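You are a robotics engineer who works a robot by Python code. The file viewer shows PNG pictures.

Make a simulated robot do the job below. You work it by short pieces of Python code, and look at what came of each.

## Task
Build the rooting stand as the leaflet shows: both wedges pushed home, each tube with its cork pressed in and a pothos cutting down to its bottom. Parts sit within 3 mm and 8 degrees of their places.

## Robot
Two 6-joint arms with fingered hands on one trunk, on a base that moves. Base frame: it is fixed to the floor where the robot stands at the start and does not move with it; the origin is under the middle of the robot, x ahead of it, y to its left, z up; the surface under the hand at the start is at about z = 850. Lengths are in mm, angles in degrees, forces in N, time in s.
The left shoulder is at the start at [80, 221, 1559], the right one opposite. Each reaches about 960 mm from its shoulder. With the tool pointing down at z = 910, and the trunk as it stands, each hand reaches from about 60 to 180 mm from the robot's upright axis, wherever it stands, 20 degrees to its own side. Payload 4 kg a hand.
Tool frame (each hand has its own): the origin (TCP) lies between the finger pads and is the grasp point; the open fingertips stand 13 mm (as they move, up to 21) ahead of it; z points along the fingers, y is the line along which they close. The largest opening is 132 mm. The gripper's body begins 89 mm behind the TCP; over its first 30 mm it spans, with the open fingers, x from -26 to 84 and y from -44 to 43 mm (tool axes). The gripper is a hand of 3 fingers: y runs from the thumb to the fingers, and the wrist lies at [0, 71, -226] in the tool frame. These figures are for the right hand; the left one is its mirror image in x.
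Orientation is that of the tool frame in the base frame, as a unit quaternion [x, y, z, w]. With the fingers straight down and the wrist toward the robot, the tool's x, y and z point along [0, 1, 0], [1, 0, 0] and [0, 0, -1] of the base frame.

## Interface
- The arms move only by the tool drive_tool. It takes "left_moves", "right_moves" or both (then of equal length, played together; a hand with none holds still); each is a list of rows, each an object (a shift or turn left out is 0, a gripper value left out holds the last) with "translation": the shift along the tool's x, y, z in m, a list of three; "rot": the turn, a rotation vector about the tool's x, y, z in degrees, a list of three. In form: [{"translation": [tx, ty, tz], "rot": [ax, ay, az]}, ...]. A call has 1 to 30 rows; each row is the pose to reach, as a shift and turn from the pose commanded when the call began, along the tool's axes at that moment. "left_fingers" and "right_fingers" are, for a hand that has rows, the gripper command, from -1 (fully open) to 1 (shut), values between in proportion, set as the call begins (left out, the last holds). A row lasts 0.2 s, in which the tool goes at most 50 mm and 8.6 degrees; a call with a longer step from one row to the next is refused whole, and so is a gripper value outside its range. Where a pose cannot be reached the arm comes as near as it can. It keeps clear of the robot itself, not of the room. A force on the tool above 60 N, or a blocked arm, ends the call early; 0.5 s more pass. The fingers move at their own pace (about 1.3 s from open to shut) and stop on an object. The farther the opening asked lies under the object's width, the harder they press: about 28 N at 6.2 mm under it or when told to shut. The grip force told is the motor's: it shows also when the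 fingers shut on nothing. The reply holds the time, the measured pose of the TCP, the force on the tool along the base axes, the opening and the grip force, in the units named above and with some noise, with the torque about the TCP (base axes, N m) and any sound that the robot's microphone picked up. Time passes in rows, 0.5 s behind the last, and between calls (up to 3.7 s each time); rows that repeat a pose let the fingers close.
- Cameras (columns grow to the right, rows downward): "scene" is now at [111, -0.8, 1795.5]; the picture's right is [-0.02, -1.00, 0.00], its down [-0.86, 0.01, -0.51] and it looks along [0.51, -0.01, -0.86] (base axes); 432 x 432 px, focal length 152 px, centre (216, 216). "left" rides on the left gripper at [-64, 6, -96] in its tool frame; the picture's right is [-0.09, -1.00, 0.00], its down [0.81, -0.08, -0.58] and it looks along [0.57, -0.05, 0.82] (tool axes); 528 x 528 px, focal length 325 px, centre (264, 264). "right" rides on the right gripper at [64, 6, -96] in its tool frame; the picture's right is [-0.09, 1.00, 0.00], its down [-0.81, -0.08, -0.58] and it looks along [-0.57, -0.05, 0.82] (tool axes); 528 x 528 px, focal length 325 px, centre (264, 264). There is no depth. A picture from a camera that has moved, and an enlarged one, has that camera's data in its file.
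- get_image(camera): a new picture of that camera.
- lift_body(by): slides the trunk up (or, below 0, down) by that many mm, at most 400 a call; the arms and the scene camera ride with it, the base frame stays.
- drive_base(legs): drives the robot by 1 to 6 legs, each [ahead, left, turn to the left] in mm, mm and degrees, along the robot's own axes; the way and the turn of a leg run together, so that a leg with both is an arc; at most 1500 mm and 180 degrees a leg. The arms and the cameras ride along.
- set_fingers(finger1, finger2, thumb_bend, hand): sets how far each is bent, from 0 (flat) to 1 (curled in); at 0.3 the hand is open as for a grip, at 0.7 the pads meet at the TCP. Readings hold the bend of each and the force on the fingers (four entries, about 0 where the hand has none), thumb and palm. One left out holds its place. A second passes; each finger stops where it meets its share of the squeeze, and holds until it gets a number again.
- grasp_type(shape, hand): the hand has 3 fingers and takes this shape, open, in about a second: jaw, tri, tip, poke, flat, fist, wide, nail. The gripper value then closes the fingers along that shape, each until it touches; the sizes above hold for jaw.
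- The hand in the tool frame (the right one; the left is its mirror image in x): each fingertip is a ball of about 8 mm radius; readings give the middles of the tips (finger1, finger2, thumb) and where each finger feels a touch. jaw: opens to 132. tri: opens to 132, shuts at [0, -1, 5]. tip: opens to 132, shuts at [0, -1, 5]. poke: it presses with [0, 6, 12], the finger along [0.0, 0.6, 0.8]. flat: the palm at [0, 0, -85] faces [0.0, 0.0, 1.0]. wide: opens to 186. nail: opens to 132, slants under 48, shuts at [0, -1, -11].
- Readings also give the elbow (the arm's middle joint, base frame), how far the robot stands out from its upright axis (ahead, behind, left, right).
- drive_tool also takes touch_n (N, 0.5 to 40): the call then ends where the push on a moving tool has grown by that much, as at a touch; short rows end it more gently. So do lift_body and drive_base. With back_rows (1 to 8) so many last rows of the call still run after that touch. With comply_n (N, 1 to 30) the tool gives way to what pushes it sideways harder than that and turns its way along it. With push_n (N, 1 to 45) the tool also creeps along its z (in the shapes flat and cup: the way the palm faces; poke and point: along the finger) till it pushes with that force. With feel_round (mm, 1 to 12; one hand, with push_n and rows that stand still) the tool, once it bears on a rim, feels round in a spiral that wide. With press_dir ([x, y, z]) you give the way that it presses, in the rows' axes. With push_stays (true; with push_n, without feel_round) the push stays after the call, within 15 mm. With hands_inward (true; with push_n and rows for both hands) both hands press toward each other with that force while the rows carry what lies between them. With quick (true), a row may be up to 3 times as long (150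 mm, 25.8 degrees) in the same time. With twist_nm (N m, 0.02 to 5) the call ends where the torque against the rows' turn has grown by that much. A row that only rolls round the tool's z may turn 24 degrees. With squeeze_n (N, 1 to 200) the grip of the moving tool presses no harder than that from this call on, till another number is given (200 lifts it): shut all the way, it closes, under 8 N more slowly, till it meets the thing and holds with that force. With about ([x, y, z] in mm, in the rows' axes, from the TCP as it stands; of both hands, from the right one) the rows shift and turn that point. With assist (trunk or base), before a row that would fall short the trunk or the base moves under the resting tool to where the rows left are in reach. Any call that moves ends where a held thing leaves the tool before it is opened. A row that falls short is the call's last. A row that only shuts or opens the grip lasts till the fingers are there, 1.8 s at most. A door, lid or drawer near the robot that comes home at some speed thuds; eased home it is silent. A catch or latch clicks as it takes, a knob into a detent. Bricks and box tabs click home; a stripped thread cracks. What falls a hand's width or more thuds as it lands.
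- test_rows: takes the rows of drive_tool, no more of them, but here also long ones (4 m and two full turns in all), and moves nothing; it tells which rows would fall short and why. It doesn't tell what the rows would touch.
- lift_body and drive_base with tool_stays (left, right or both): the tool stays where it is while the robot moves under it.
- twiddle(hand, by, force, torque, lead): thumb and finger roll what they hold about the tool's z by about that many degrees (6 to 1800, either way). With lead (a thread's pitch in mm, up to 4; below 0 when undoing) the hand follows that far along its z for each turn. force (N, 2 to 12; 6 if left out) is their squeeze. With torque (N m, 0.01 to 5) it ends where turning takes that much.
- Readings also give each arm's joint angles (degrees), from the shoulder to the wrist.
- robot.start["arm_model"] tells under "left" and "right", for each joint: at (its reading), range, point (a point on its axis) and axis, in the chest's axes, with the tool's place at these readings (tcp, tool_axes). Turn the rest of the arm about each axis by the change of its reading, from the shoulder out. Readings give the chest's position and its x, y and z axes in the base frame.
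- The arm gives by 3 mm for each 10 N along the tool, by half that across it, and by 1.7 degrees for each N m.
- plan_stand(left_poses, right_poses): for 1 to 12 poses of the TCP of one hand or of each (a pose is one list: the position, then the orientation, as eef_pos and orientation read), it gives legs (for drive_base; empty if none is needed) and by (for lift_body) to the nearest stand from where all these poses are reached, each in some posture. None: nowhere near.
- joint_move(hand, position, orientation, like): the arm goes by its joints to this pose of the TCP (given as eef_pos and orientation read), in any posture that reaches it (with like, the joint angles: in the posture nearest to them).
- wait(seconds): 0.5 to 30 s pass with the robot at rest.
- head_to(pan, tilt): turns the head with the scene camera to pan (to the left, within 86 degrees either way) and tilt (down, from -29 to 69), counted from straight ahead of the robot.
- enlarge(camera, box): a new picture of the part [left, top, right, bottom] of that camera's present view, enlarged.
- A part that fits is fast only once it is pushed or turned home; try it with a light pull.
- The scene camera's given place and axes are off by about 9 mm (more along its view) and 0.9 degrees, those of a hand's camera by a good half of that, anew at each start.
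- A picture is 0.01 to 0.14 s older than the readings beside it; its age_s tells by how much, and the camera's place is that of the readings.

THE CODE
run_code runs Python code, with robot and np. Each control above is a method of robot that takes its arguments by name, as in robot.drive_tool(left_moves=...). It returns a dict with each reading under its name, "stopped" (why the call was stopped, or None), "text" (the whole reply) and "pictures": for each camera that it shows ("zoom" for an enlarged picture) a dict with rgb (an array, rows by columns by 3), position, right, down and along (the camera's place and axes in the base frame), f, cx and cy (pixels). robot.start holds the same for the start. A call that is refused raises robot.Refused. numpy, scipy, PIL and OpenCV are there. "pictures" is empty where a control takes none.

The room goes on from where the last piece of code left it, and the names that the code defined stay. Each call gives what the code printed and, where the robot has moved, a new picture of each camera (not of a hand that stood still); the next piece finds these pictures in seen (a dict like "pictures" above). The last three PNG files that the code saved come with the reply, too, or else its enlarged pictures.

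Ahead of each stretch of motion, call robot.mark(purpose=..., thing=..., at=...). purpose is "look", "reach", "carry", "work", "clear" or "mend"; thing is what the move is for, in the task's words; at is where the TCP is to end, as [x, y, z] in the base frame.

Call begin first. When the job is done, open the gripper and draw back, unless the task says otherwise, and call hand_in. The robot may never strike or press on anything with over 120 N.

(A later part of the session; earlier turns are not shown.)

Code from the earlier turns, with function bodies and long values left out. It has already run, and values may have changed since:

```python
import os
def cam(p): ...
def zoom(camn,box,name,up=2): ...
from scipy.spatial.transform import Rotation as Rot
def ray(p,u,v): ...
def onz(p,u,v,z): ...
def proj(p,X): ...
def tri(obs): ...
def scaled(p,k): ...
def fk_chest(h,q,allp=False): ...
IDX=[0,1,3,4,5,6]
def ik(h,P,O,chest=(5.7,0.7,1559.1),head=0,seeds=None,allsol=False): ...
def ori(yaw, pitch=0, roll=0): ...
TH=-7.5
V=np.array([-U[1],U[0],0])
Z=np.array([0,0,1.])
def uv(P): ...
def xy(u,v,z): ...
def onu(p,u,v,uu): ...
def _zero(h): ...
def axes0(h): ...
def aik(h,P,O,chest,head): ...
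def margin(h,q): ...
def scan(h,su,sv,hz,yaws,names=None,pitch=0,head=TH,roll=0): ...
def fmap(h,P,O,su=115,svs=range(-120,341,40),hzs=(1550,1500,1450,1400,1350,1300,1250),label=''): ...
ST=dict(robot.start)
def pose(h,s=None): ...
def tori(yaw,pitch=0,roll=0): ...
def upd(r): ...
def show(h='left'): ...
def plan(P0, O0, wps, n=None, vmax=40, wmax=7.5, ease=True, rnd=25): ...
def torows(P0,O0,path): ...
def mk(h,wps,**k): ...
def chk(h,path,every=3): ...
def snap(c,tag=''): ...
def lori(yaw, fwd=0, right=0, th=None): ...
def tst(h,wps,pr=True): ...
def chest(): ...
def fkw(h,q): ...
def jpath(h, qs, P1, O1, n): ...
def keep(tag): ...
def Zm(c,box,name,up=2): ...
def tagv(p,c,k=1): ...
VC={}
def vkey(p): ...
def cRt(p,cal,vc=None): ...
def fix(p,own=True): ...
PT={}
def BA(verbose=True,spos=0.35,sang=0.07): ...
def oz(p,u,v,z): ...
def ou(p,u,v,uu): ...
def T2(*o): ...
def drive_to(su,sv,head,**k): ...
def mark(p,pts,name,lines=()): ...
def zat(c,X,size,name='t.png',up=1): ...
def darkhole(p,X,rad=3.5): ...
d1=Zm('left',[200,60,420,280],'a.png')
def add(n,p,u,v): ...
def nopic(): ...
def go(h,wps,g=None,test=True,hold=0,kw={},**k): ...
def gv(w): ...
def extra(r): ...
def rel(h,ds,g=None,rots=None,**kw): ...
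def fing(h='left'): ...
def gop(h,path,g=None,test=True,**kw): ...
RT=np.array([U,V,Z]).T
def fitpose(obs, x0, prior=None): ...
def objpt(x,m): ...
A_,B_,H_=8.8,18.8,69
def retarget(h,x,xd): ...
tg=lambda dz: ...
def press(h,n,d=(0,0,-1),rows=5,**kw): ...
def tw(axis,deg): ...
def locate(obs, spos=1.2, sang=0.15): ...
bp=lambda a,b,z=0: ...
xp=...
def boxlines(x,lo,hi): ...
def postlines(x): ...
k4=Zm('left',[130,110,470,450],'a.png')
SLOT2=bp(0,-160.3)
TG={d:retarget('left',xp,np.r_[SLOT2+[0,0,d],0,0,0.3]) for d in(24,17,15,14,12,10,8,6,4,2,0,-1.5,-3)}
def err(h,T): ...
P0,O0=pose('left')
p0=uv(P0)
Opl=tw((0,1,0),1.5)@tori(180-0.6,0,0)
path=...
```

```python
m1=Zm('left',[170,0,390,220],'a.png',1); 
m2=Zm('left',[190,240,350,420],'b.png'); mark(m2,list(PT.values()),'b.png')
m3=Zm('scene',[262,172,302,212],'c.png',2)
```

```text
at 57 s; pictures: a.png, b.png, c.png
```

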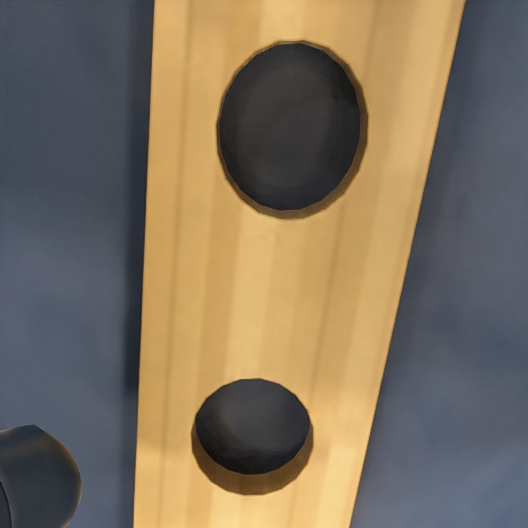

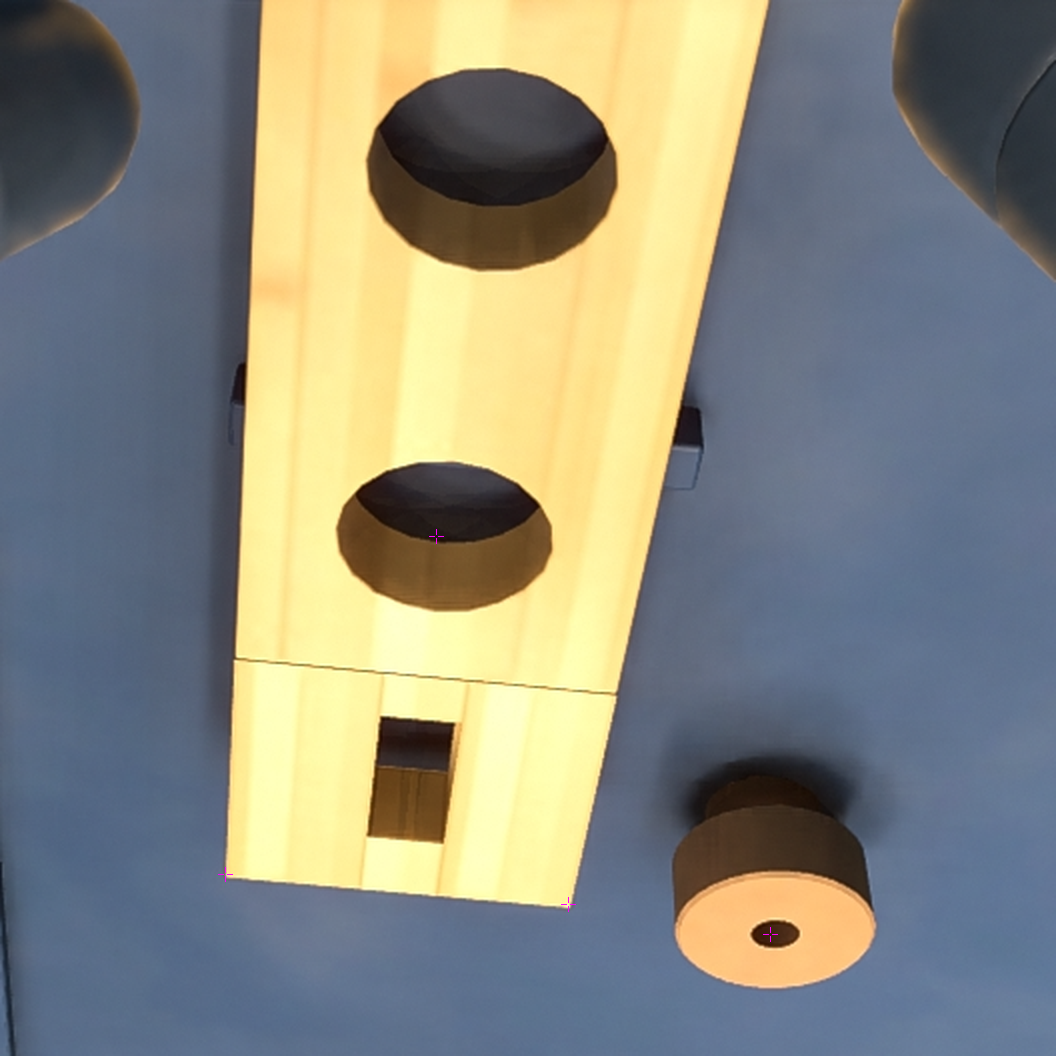

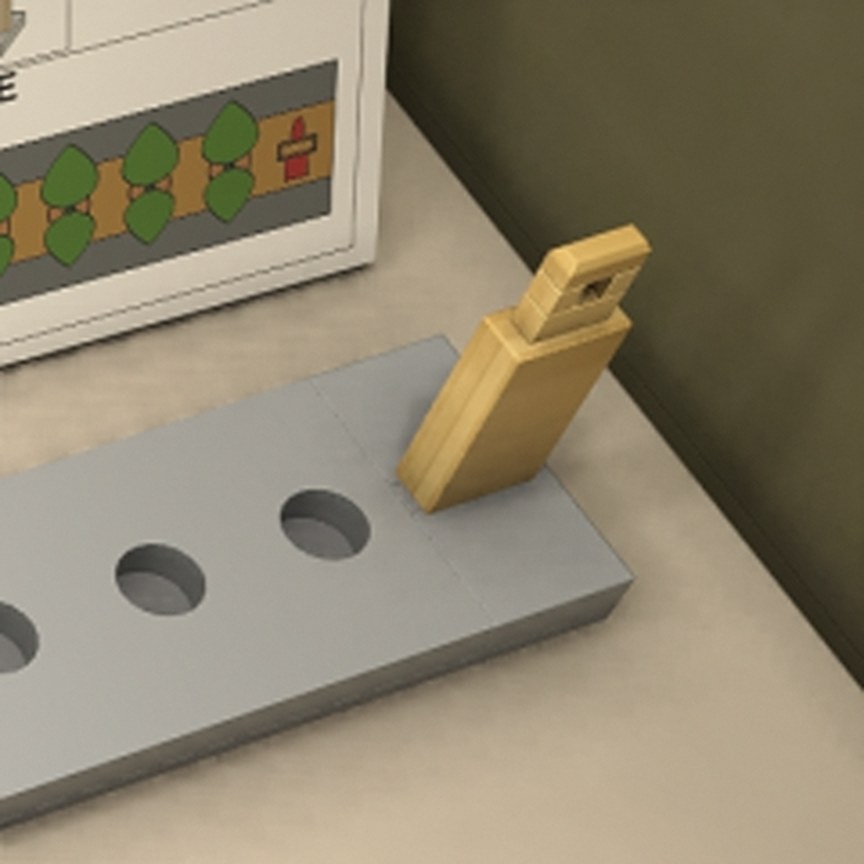

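```python
for n,u,v in[('plNR',226,877),('plFR',573,908),('plH5',444,538),('corkC',776,934)]: add(n,m2,u,v)
p=zat('left',PT['corkD'],88); m,pr,stt=darkhole(p,PT['corkD']); add('corkD',p,*m); os.remove('t.png')
BA(['plNR','plFR','plH5','plFL','corkC','corkD','w1NL','w1FL','w1FR','w1NR','bNL','bNR','bFL','bFR'],spos=0.7,sang=0.1)
zt=uv(PT['plNR'])[2]
def circ(p,pts,z):
    Q=np.array([oz(p,u,v,z)[:2] for u,v in pts]); A=np.c_[2*Q,np.ones(len(Q))]; s=np.linalg.lstsq(A,(Q**2).sum(1),rcond=None)[0]
    return s[:2],np.sqrt(s[2]+s[0]**2+s[1]**2)
print(circ(m1,[(216,130),(368,122),(295,40),(290,220)],zt),circ(m1,[(192,436),(314,436),(255,378),(251,495)],zt),circ(m2,[(367,168),(618,176),(490,68),(494,271)],zt),circ(m2,[(337,533),(552,540),(444,461),(444,611)],zt))
print([oz(m2,u,v,zt) for u,v in((380,716),(461,722),(449,843),(367,837),(235,658),(616,694))])
print('edges',oz(m1,154,0,zt),oz(m1,465,0,zt),oz(m1,134,527,zt),oz(m1,353,527,zt))
Q=oz(m2,494,271,zt); o,d=ray(fix(m2),497,206); t=(Q[1]-o@V)/(d@V); print('bottom',uv(o+t*d))
nopic()
```

```text
scene [ -0.02   5.97 -15.09  -0.68  -0.11   0.37] +- [2.56 2.9  1.5  0.17 0.15 0.1 ]
left [-2.53  2.66  4.32 -0.04  0.15 -0.45] +- [0.54 0.77 0.89 0.06 0.08 0.07]
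right [-4.96 -2.18 -4.83  0.73  0.32 -0.41] +- [0.88 0.66 1.   0.09 0.1  0.08]
rms 0.8921076525560322 bad [] view max [0.66 0.42 0.82 0.04 0.08 0.06]
bNL [519.8 -16.8 872.4]; bFL [619.6 -16.4 872.4]; bNR [ 521.4 -388.8  872.5]; bFR [ 621.5 -388.2  872.4]; corkC [545.2 219.5 880.2]; plNR [464.9 220.9 878.9]; plFR [515.3 220.1 878.9]; plH5 [490.7 295.  878.9]; plFL [520.1 593.2 878.9]; corkD [557.1 111.  880.3]; w1NL [805.6 105.6 874.9]; w1FL [819.9 110.4 875. ]; w1FR [824.5  96.9 875. ]; w1NR [809.5  92.  874.9]
(array([493.42, 463.44]), np.float64(13.307750041728884)) (array([492.72, 407.45]), np.float64(13.216531641014829)) (array([491.78, 351.07]), np.float64(13.30012763112599)) (array([490.87, 295.02]), np.float64(13.224241234462601))
[array([484.86, 260.04, 878.91]), array([495.7 , 260.17, 878.91]), array([496.14, 233.26, 878.91]), array([484.5 , 233.13, 878.91]), array([465.4 , 269.39, 878.91]), array([515.46, 268.48, 878.91])]
edges [468.6  479.81 878.91] [518.7  484.19 878.91] [467.39 383.36 878.91] [518.15 388.7  878.91]
bottom [493.15 337.83 867.1 ]
at 57 s; pictures: n.png
```

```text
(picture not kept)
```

```python
Opl=tw((0,1,0),1.5)@tori(180-0.87,0,0)
r=go('left',[(xy(492.6,407.5,915),Opl),(xy(492.6,407.3,878),Opl)],g=gv(76),vmax=16)
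print(ST['left_fingertips'],err('left',(xy(492.6,407.3,878),Opl)))
n1=Zm('left',[150,100,400,350],'a.png'); mark(n1,list(PT.values())+[xy(492.72,407.45,878.9),xy(491.78,351.07,878.9)],'a.png')
```

```text
t=58.3 stop=None left uvz=[492.59 406.27 877.9 ] F=[-0.97  0.48  0.3 ] M=[-0.01  0.02 -0.01] gap=75.3 grip=0.1 q=[2.7, -23.8, 0.0, 130.4, -10.6, -69.6, -163.3] z=[-0.03 -0.   -1.  ] y=[-1.    0.01  0.03]
[[-11.6, 45.9, 5.3], [11.6, 46.0, 6.0], [-0.1, -46.7, 3.6]] (array([-0.01, -1.03, -0.1 ]), array([-0.09,  0.12,  0.1 ]))
at 58 s; pictures: scene, left, a.png
```

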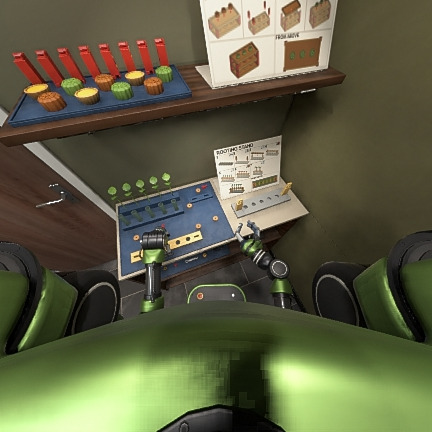

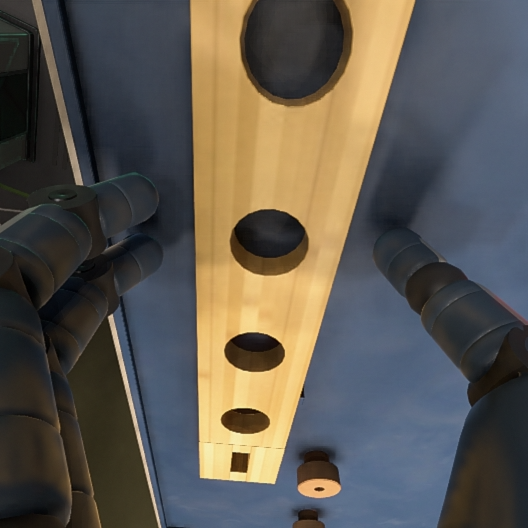

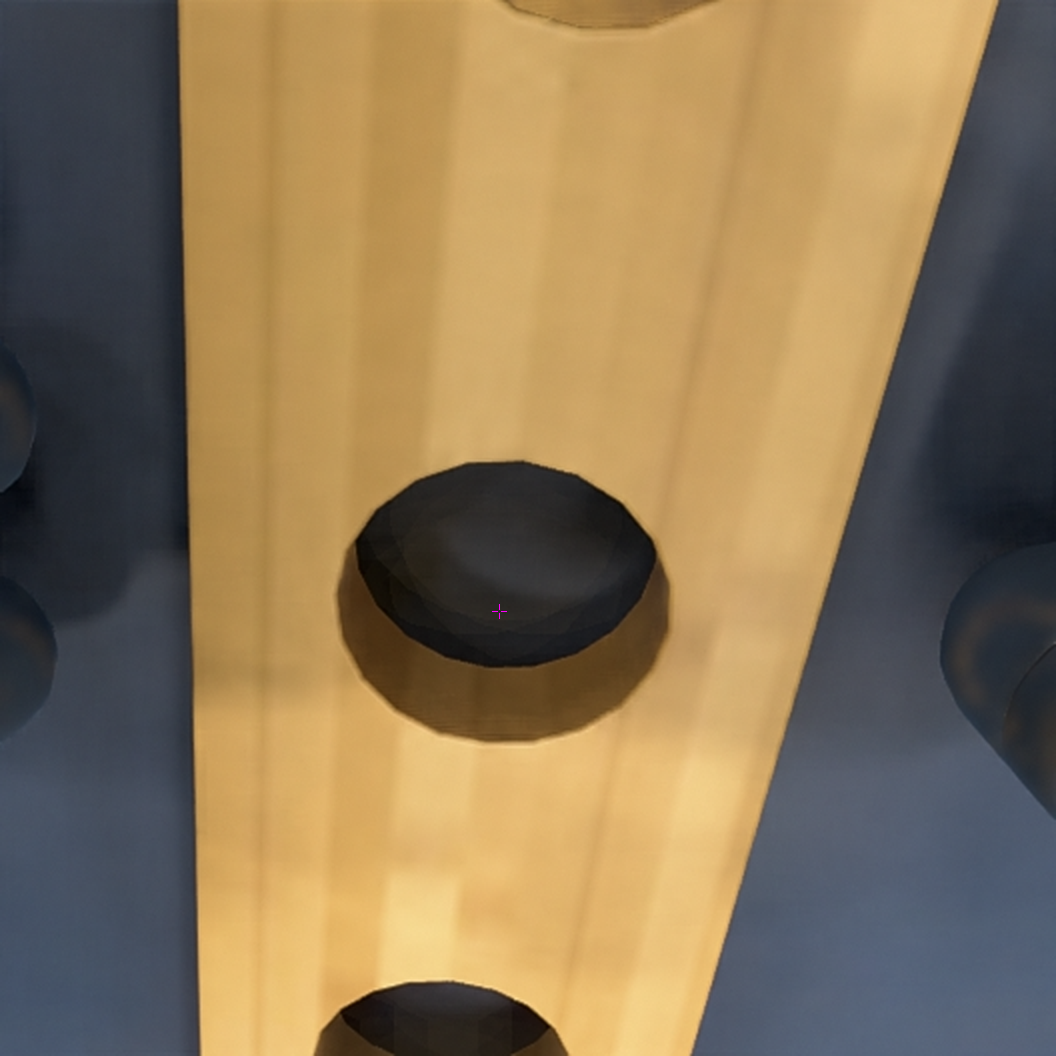

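```python
r=rel('left',[(0,0,0)]*6,g=1.0); fing()
```

```text
t=61.0 stop=None left uvz=[492.68 406.28 877.6 ] F=[ 0.56 -0.43 -0.1 ] M=[ 0.01 -0.03 -0.02] gap=45.3 grip=27.7 q=[2.7, -23.8, 0.0, 130.3, -10.6, -69.5, -163.2] z=[-0.03 -0.   -1.  ] y=[-1.    0.01  0.03]
[[-11.6, 31.3, 4.9], [11.6, 30.7, 5.2], [0.2, -29.8, 2.8]] [13.8, 13.5, 0.1, 0.0, 27.1, 0.0] {'left_touch': [[-10.9, 26.8, 5.4], [11.1, 26.4, 4.4], [0.7, -24.4, 3.6]]}
at 61 s; pictures: scene, left
```

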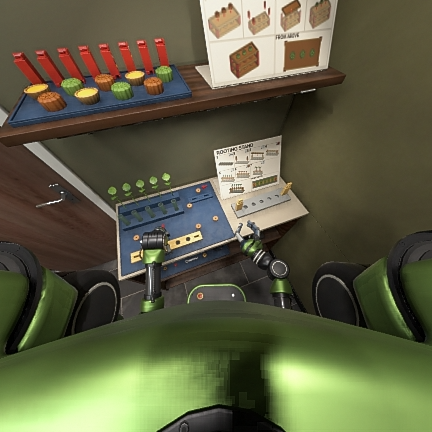

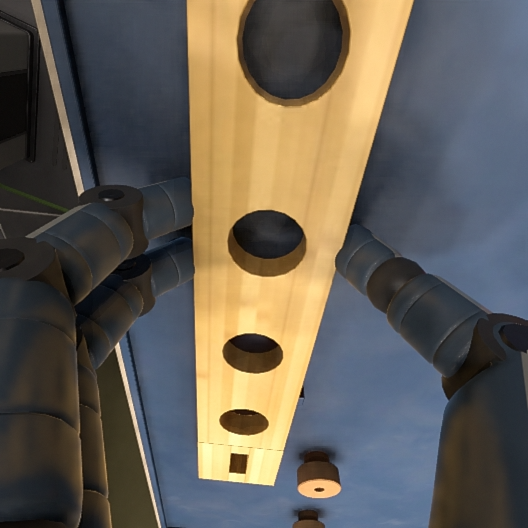

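```python
P0,O0=pose('left')
Opl2=tw((0,0,1),1.17)@O0
robot.mark(purpose='carry',thing='top plate',at=xy(571,-203.5,953).tolist())
up=[(P0+Z*d,O0) for d in(2,8,20)]
path=up+plan(up[-1][0],O0,[(xy(497,400,950),O0),(xy(550,350,1005),Opl2)],vmax=32)
r=gop('left',path); fing()
r=drive_to(68,125,-20); show('left')
q1=Zm('left',[150,300,350,500],'a.png',1)
```

```text
t=63.5 stop=None left uvz=[ 550.47  349.64 1005.3 ] F=[ 0.31 -0.06 -2.2 ] M=[-0.02  0.02  0.02] gap=45.8 grip=27.9 q=[-4.8, -2.6, 0.0, 135.8, -15.2, -97.4, -162.0] z=[-0.03 -0.   -1.  ] y=[-1.   -0.    0.03]
[[-11.6, 30.0, 5.3], [11.9, 29.3, 4.4], [0.2, -29.8, 2.8]] [13.9, 14.0, 0.0, 0.0, 27.8, 0.0] {'left_touch': [[-11.5, 25.2, 5.3], [10.8, 24.8, 4.9], [-0.2, -24.0, 3.0]]}
base [ 72.55 125.44   0.  ] -20.1 None
t=65.7 stop=None left uvz=[ 554.26  181.4  1005.8 ] F=[-0.42  0.15 -1.2 ] M=[-0.03 -0.02  0.01] gap=45.8 grip=27.8 q=[-4.8, -2.5, 0.0, 135.8, -15.1, -97.4, -162.1] z=[-0.03 -0.   -1.  ] y=[-1.   -0.    0.03]
at 66 s; pictures: scene, right, left, a.png
```

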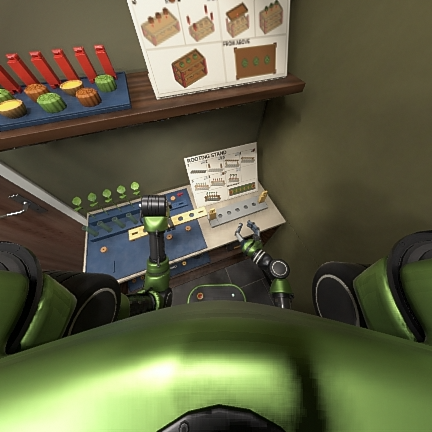

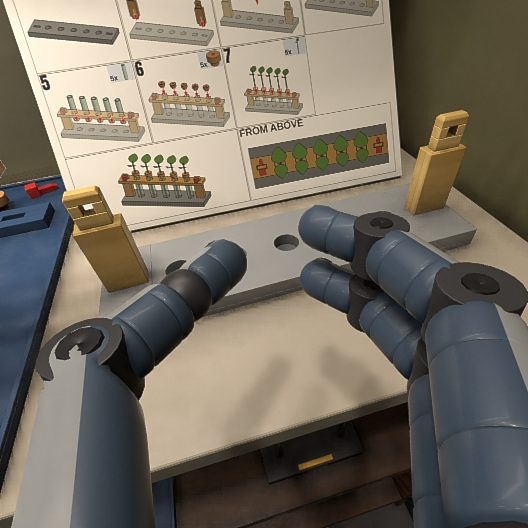

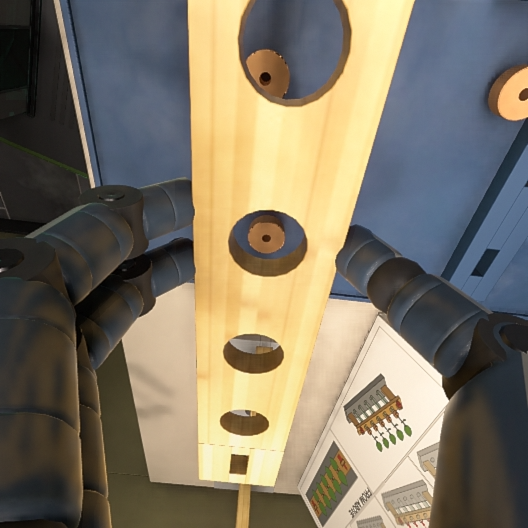

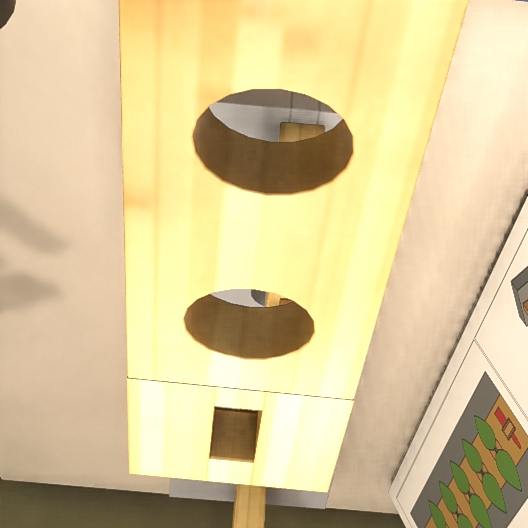

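```python
r=go('left',[(xy(570,60,1008),Opl2),(xy(571.5,-190,1006),Opl2),(xy(571.5,-203.7,996),Opl2)],vmax=36,rnd=12)
q1=Zm('right',[20,130,170,300],'a.png'); mark(q1,list(PT.values()),'a.png')
q2=Zm('right',[370,70,520,250],'b.png'); mark(q2,list(PT.values()),'b.png')
q3=Zm('left',[150,300,350,528],'c.png')
```

```text
t=69.6 stop=None left uvz=[ 571.69 -206.85  996.6 ] F=[-0.22 -0.63 -1.2 ] M=[0.   0.04 0.  ] gap=45.7 grip=28.0 q=[-40.9, 36.9, 0.0, 76.3, -33.1, -91.7, -126.5] z=[-0.03  0.   -1.  ] y=[-1.   -0.    0.03]
at 70 s; pictures: scene, left, a.png, b.png, c.png
```

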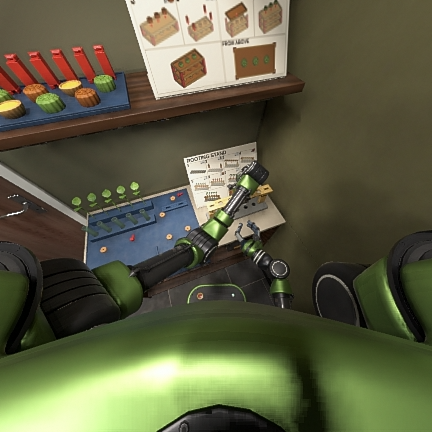

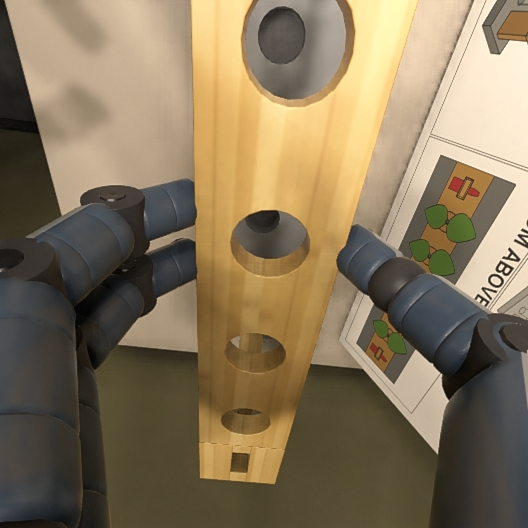

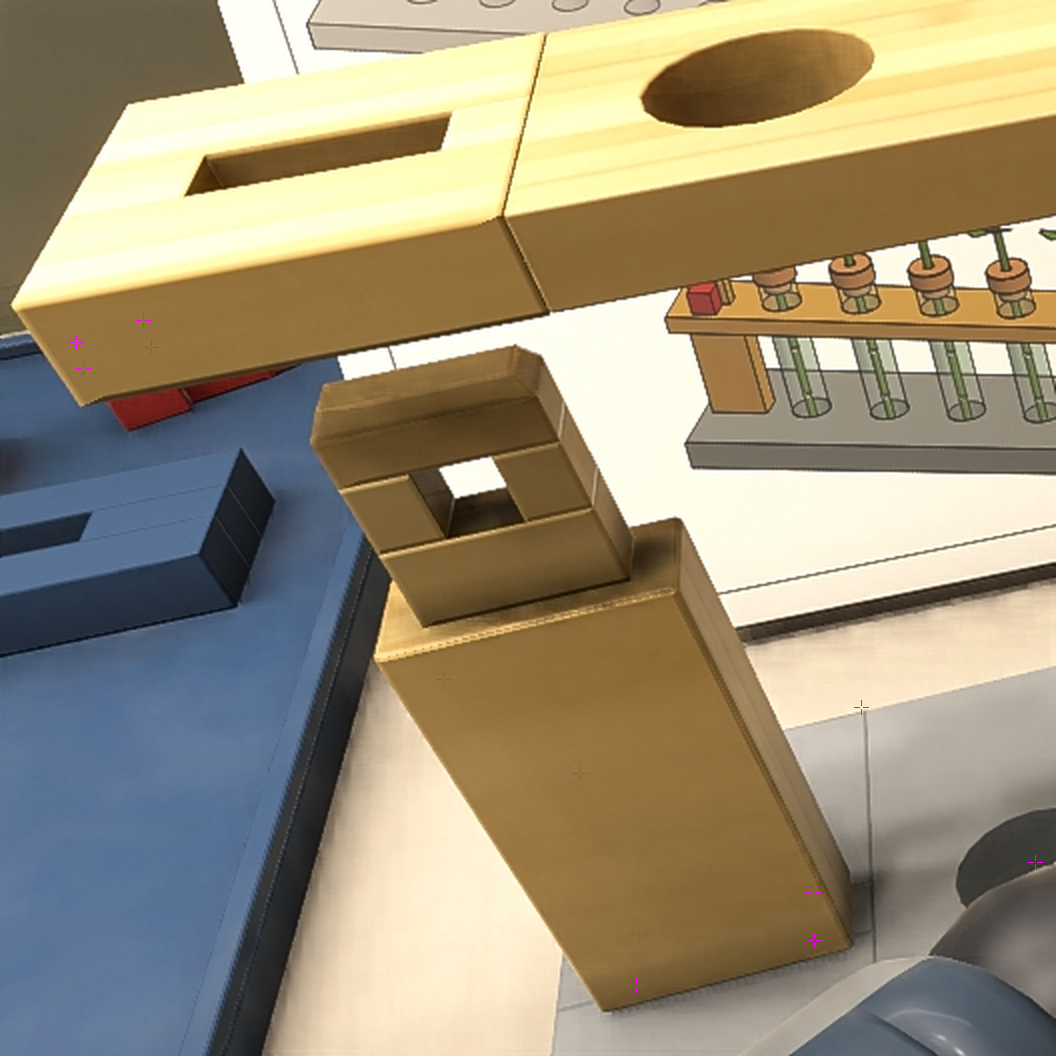

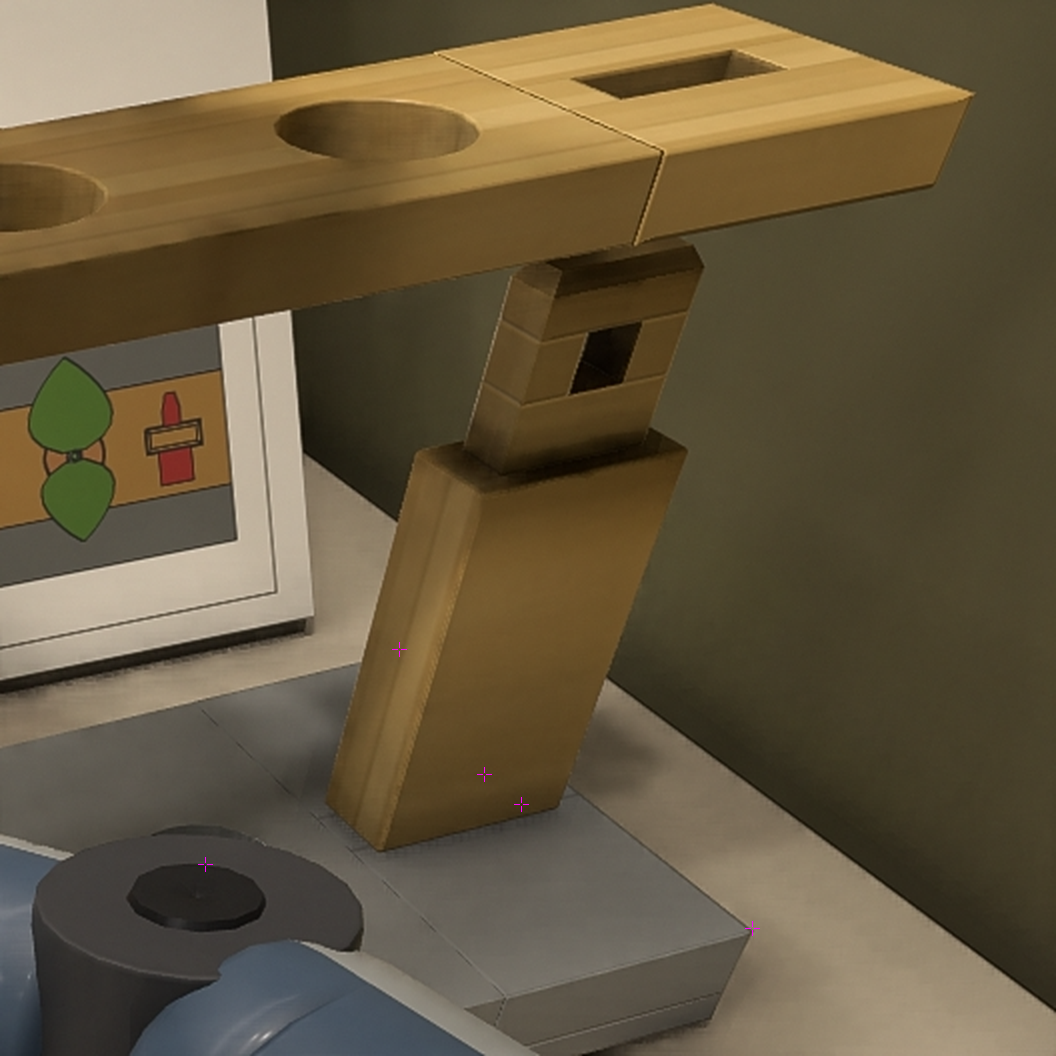

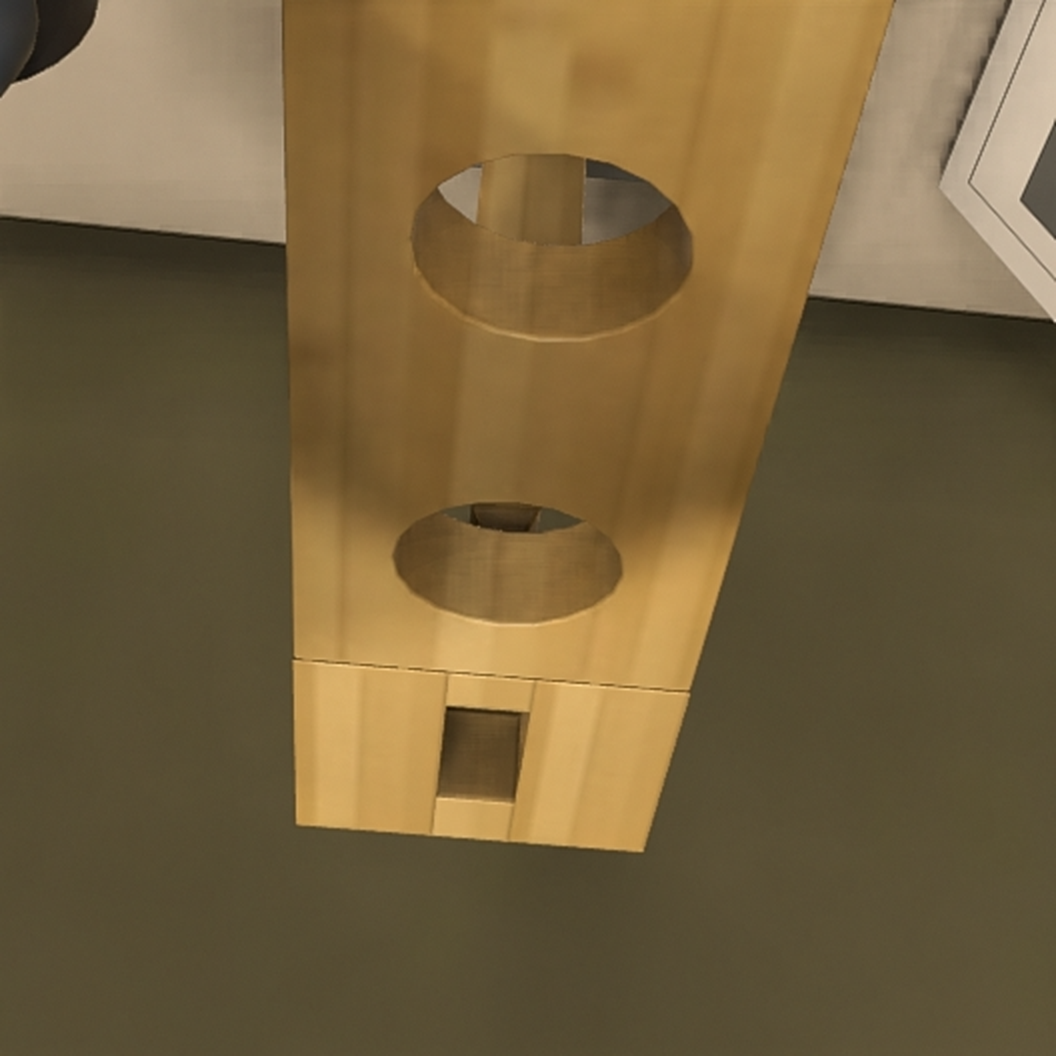

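```python
L_,R_=160.3,-160.3
locate([(bp(49.9,138.3),q1,866,711),(bp(-A_,L_+B_,H_),q1,374,659),(bp(-A_,L_-B_,H_),q1,679,589),(bp(A_,L_-B_,H_),q1,680,517),(bp(-A_,L_+B_),q1,604,1012),(bp(-A_,L_-B_),q1,853,948),
 (bp(-49.9,-186.1),q2,751,932),(bp(-49.9,-138.3),q2,503,997),(bp(49.9,-138.3),q2,200,708),(bp(-A_,R_+B_),q2,382,852),(bp(-A_,R_-B_),q2,559,806),(bp(A_,R_+B_),q2,326,803),(bp(-A_,R_+B_,H_),q2,481,491),(bp(-A_,R_-B_,H_),q2,687,451),(bp(A_,R_+B_,H_),q2,417,451)])
ob=[((-25,186.1,0),q1,13,307),((25,186.1,0),q1,128,103),((-25,186.1,-12),q1,80,406),((-25,138.3,0),q1,503,215),((-25,138.3,-12),q1,550,313),((25,138.3,0),q1,544,32),((-5.4,173.7,0),q1,186,195),((5.4,173.7,0),q1,206,156),((5.4,146.9,0),q1,451,113),((-5.4,146.9,0),q1,443,149),
((-25,-186.1,0),q2,975,94),((25,-186.1,0),q2,713,3),((-25,-186.1,-12),q2,935,184),((-25,-138.3,0),q2,663,151),((-25,-138.3,-12),q2,637,245),((25,-138.3,0),q2,437,53)]
xpl=fitpose(ob,[571,-205,998,0,0,0.3])
LL=seen['left'];LL['cam']='left'
ob2=[((-25,-186.1,0),q3,296,825),((25,-186.1,0),q3,644,853),((-25,-138.3,0),q3,293,658),((25,-138.3,0),q3,690,691),((0,-112.1,0),q3,508,564),((0,-56.05,0),q3,553,249),((0,0,0),LL,270,244.5),((0,56.05,0),LL,297.5,43)]
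xpl2=fitpose(ob2,[571,-205,998,0,0,0.3],prior=[5,5,5,2,2,2])
print('base hole2 seen by left',oz(LL,281.5,35,872.45),bp(0,56.05)); nopic()
```

```text
view [ 0.61  0.38 -0.38  0.1  -0.16  0.05] res [-1. -2.  1. -0. -2.  2.  3. -0. -2. -0.  0.  0.  2. -5.  4. -4. -5. -9. -3.  2.  0.  2. -2. -0.  1.  7.  2.  0. -2.  2.]
fit [ 571.68 -204.72  998.74    0.57   -0.21   -0.01] res [-0. -2.  1.  1.  2.  1. -1. -1.  1.  3.  1. -0. -2.  2. -1. -2.  1. -2. -3.  1. -0. -1. -1.  1. -0.  3.  4. -1. -1. -0. -1. -1.]
fit [ 570.88 -203.39 1000.07    0.41   -0.09   -0.21] res [ 0. -1. -1. -1.  0.  1.  1.  1.  0.  1. -1. -1.  0. -0.  1.  1.]
base hole2 seen by left [ 568.96 -145.03  872.45] [ 570.46 -146.65  872.45]
at 70 s; pictures: n.png
```

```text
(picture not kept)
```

```python
xq=np.array([572.0,-204.8,999.0,0.5,-0.17,-0.08])
PQ=pose('left')
def retarget2(PO,x,xd):
    P,O=PO; Rx=RT@Rot.from_rotvec(np.radians(x[3:])).as_matrix(); Rd=RT@Rot.from_rotvec(np.radians(xd[3:])).as_matrix()
    D=Rd@Rx.T; return RT@np.array(xd[:3],float)+D@(P-RT@np.array(x[:3],float)),D@O
tp=lambda z:retarget2(PQ,xq,np.array([570.75,-202.7,z,0,0,0.3]))
r=gop('left',[tp(995),tp(991.5),tp(991.5)]); print(err('left',tp(991.5)))
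q1=Zm('right',[20,130,170,300],'a.png'); q2=Zm('right',[370,70,520,250],'b.png')
xn=np.array([570.75,-202.7,991.5,0,0,0.3])
def pllines(x): return boxlines(x,(-25,-186.1,-12),(25,186.1,0))+boxlines(x,(-5.4,146.9,0),(5.4,173.7,0))+boxlines(x,(-5.4,-173.7,0),(5.4,-146.9,0))
pl=postlines(np.r_[bp(0,L_),0,0,.3])+postlines(np.r_[bp(0,R_),0,0,.3])
for q,n in((q1,'a.png'),(q2,'b.png')):
    if vkey(q) not in VC: VC[vkey(q)]=np.array([0.61,0.38,-0.38,0.1,-0.16,0.05])
    mark(q,[],n,pllines(xn)+pl)
```

```text
t=70.3 stop=None left uvz=[ 569.07 -203.06  988.2 ] F=[-0.22  0.88 -2.2 ] M=[ 0.    0.   -0.01] gap=45.7 grip=27.9 q=[-40.8, 35.8, 0.0, 76.8, -32.9, -91.2, -125.7] z=[-0.03 -0.01 -1.  ] y=[-1.   -0.01  0.03]
(array([-1.37,  1.71, -0.92]), array([0.08, 0.05, 0.02]))
at 70 s; pictures: scene, left, a.png, b.png
```

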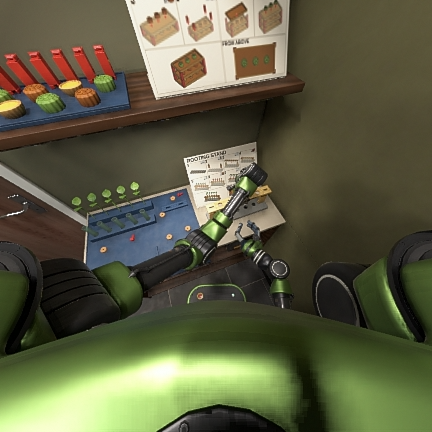

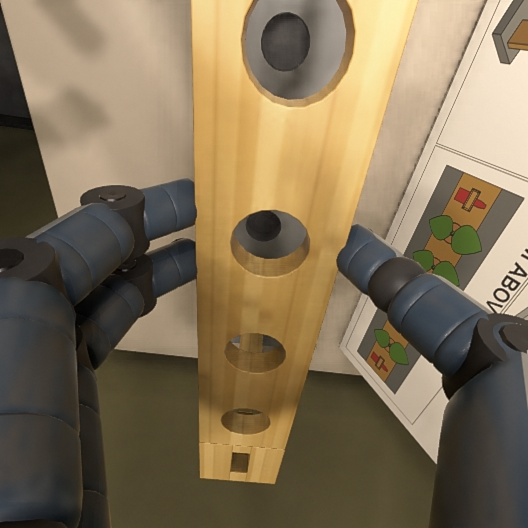

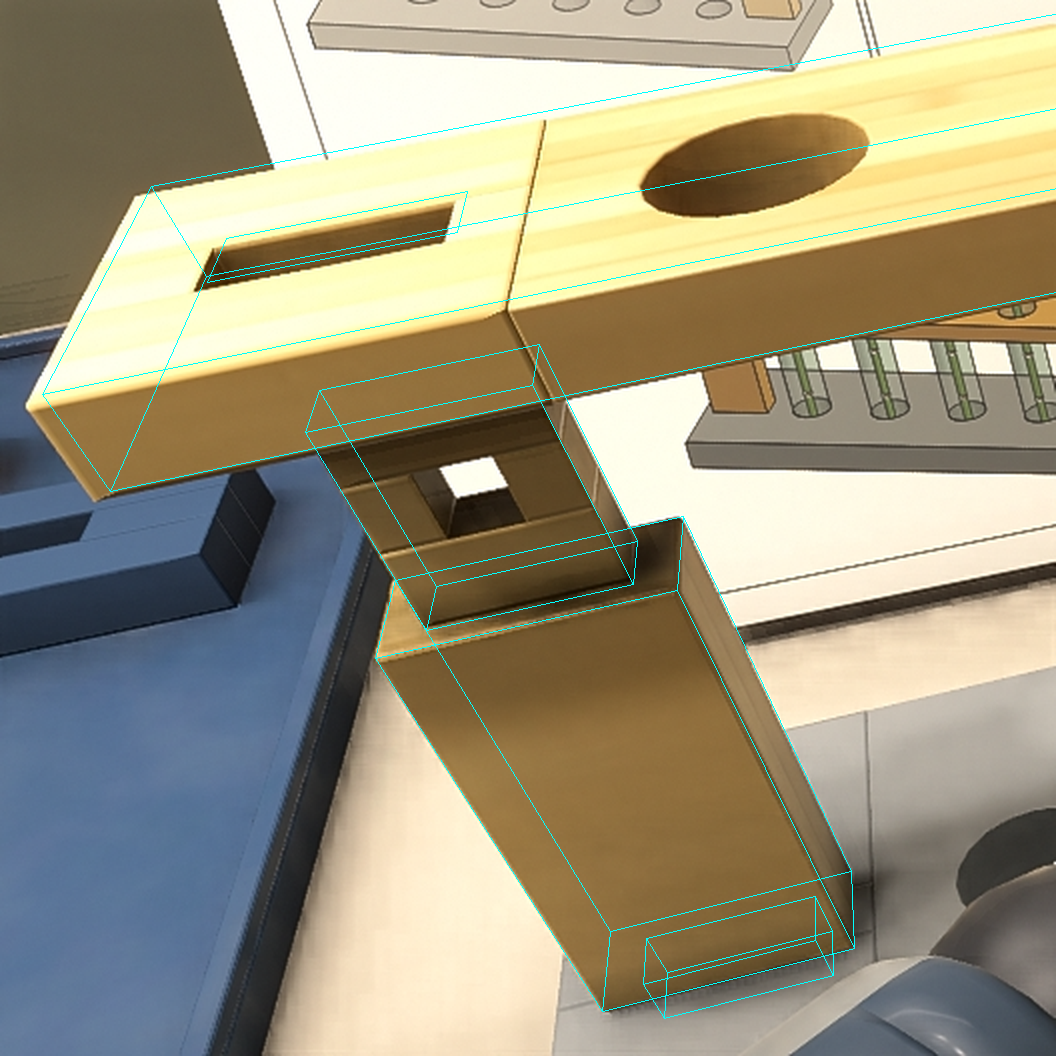

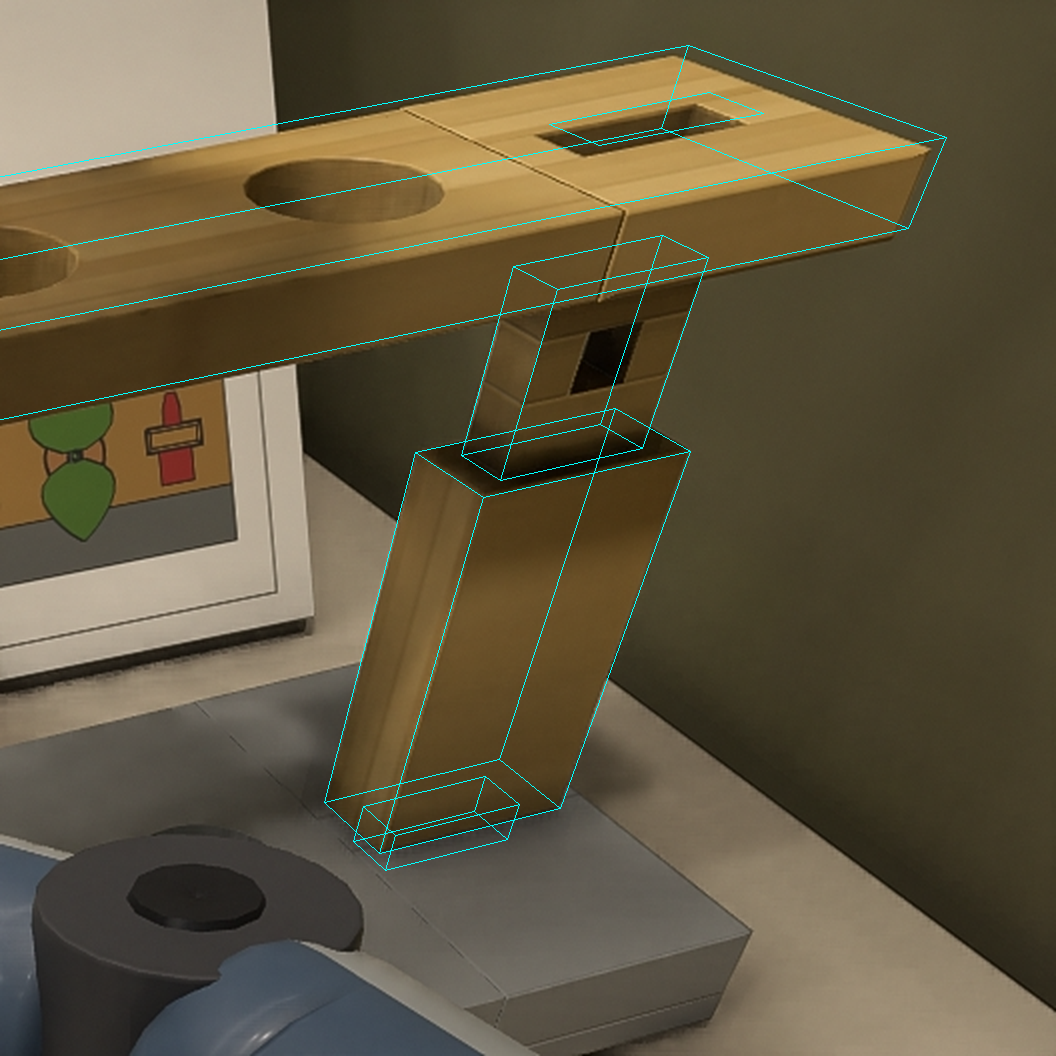

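```python
ds=[(1.1,-1.3,-0.5),(1.1,-1.3,-2),(1.1,-1.3,-4),(1.1,-1.3,-6),(1.1,-1.3,-8.5)]+[(1.1,-1.3,-z) for z in(12,16,20,24,28,32,35,37,39,41)]
r=rel('left',ds,touch_n=6); print(err('left',tp(953.45))); fing()
```

```text
t=74.0 stop=stopped in row 15 (left hand): the force on the tool changed by as much as was asked; the commanded pose now lies on the row's line, as far along as the tool got left uvz=[ 569.94 -203.55  952.4 ] F=[-0.89 -0.92  0.2 ] M=[-0.02  0.02 -0.01] gap=45.8 grip=28.3 q=[-40.7, 34.5, 0.0, 72.9, -32.9, -86.8, -122.8] z=[-0.03 -0.01 -1.  ] y=[-1.   -0.01  0.03]
  > stopped in row 15 (left hand): the force on the tool changed by as much as was asked; the commanded pose now lies on the row's line, as far along as the tool got
(array([-0.5 ,  1.22,  1.33]), array([0.08, 0.05, 0.02]))
[[-12.0, 28.5, 4.0], [11.9, 29.3, 4.4], [-0.5, -30.6, 3.6]] [14.7, 13.9, 0.0, 0.0, 28.6, 0.1] {'left_touch': [[-11.1, 23.4, 4.0], [10.9, 25.3, 5.2], [0.4, -25.5, 3.3]]}
at 74 s; pictures: scene, left
```

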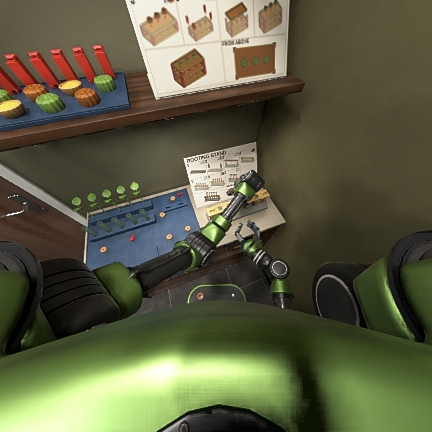

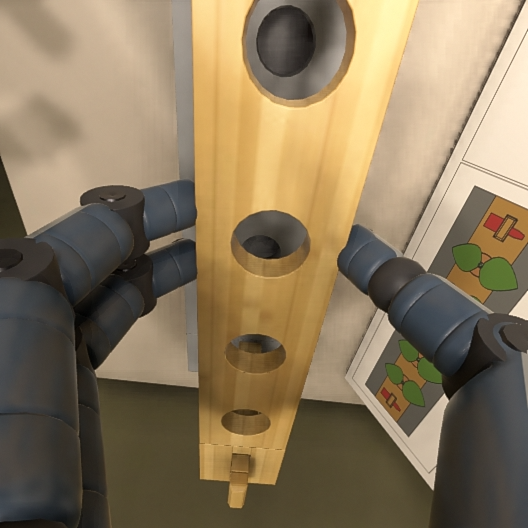

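```python
q1=Zm('right',[30,170,160,300],'a.png',1); q2=Zm('right',[385,90,505,210],'b.png',1)
```

```text
at 74 s; pictures: a.png, b.png
```

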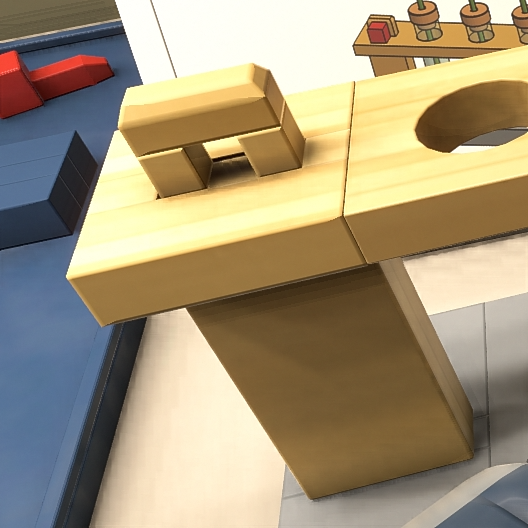

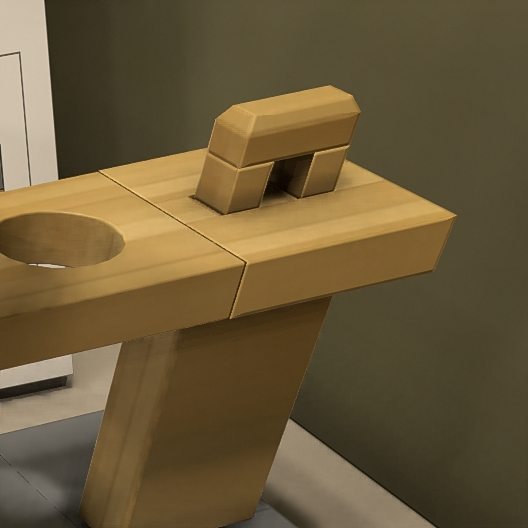

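```python
print('wall',oz(d1,315,1056,853),oz(d1,1056,655,853),'rim',oz(d1,380,945,863),oz(d1,1056,553,863))
c,_=chest(); hd=ST['robot x, y, heading'][2]
def tryik(nm,P,O,dz=0,h='left'):
    c,_=chest(); o,D=aik(h,xy(*P),O,c+[0,0,dz],ST['robot x, y, heading'][2]); print(nm,'D%.0f'%D,None if o is None else o[0][IDX].round(),'ok' if o is not None and margin(h,o[0])>1 else 'NO')
for ln in(15,20,25,30):
    tryik(f'w1 {ln}',(815,101,873),tori(198,0,ln))
    for dz in(120,150,175): tryik(f' wL {ln} {dz}',(535,-42,967),tori(-90,0,ln),dz); 
for ln in(10,20,30):
    tryik(f'w2 {ln}',(608,413,873),tori(77,0,-ln)); tryik(f'w2 hi {ln}',(608,413,873),tori(77,0,-ln),160); tryik(f' wR {ln}',(560,-363,967),tori(90,0,-ln))
nopic()
```

```text
wall [892.73 -19.62 853.  ] [897.45 219.73 853.  ] rim [858.25  39.58 863.  ] [861.39 233.02 863.  ]
w1 15 D625 [   2.   26.   72.  -15.  -58. -135.] ok
 wL 15 120 D597 [ -38.   17.   80.  -37. -122.  -40.] NO
 wL 15 150 D615 [ -38.   17.   75.  -35. -118.  -36.] NO
 wL 15 175 D630 [ -38.   18.   70.  -34. -115.  -33.] NO
w1 20 D618 [   3.   24.   74.  -11.  -55. -135.] ok
 wL 20 120 D593 [ -40.   16.   82.  -40. -121.  -36.] NO
 wL 20 150 D611 [ -40.   16.   76.  -38. -117.  -33.] NO
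 wL 20 175 D626 [ -40.   16.   72.  -37. -114.  -30.] ok
w1 25 D613 [   5.   22.   76.   -6.  -52. -136.] ok
 wL 25 120 D590 [ -42.   14.   82.  -43. -120.  -33.] NO
 wL 25 150 D609 [ -42.   14.   77.  -41. -116.  -29.] NO
 wL 25 175 D625 [ -42.   15.   72.  -40. -112.  -26.] ok
w1 30 D610 [   7.   20.   76.   -1.  -48. -137.] ok
 wL 30 120 D589 [ -44.   13.   83.  -45. -118.  -29.] NO
 wL 30 150 D608 [ -44.   13.   77.  -44. -115.  -25.] NO
 wL 30 175 D625 [ -44.   14.   72.  -42. -111.  -22.] ok
w2 10 D515 [  47.    5.  101.   43. -121.   65.] NO
w2 hi 10 D624 [ 47.   7.  72.  36. -99.  46.] ok
 wR 10 D704 [-43.  54.  37.  13. -52. 145.] ok
w2 20 D499 [  50.    1.  105.   46. -116.   57.] NO
w2 hi 20 D614 [ 50.   3.  76.  41. -96.  37.] ok
 wR 20 D692 [-46.  49.  45.   2. -50. 148.] ok
w2 30 D491 [  54.   -3.  106.   50. -111.   47.] ok
w2 hi 30 D611 [ 54.  -0.  76.  46. -93.  27.] ok
 wR 30 D685 [-49.  46.  49. -10. -47. 151.] ok
at 74 s; pictures: n.png
```

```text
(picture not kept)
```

```python
for su in(72,30,-10):
  for sv in(125,60,0):
    s=''
    for hz in(1500,1540,1575):
        for P in((530,-42,972),):
            o,D=aik('left',xy(*P),tori(-90,0,25),xy(su,sv,hz),TH-20); s+=f' | D{D:.0f} '+(str(o[0][5].round()) if o else '-')
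    o,D=aik('left',xy(815,101,873),tori(198,0,25),xy(su,sv,1402),TH-20); s+=f' || w1 D{D:.0f} '+(str(o[0][6].round()) if o else '-')
    o,D=aik('left',xy(560,-363,967),tori(90,0,-20),xy(su,sv,1402),TH-20); s+=f' || wR D{D:.0f}'
    o,D=aik('left',xy(608,413,873),tori(77,0,-20),xy(su,sv,1540),TH-20); s+=f' || w2 D{D:.0f} '+(str(o[0][5].round()) if o else '-')
    print(su,sv,s)
nopic()
```

```text
72 125  | D573 -123.0 | D597 -119.0 | D619 -114.0 || w1 D613 -136.0 || wR D692 || w2 D595 -99.0
72 60  | D527 -122.0 | D553 -118.0 | D576 -113.0 || w1 D602 -145.0 || wR D637 || w2 D619 -103.0
72 0  | D489 -120.0 | D516 -115.0 | D542 -111.0 || w1 D598 -153.0 || wR D588 || w2 D647 -105.0
30 125  | D590 -119.0 | D613 -115.0 | D635 -110.0 || w1 D648 -137.0 || wR D710 || w2 D620 -96.0
30 60  | D546 -118.0 | D571 -114.0 | D594 -110.0 || w1 D637 -145.0 || wR D656 || w2 D643 -99.0
30 0  | D509 -116.0 | D535 -111.0 | D560 -107.0 || w1 D633 -154.0 || wR D608 || w2 D669 -100.0
-10 125  | D609 -116.0 | D631 -111.0 | D652 -106.0 || w1 D682 -137.0 || wR D728 || w2 D645 -93.0
-10 60  | D566 -115.0 | D590 -110.0 | D612 -106.0 || w1 D672 -146.0 || wR D675 || w2 D667 -95.0
-10 0  | D531 -112.0 | D556 -108.0 | D579 -104.0 || w1 D668 -155.0 || wR D629 || w2 D692 -95.0
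at 74 s; pictures: n.png
```

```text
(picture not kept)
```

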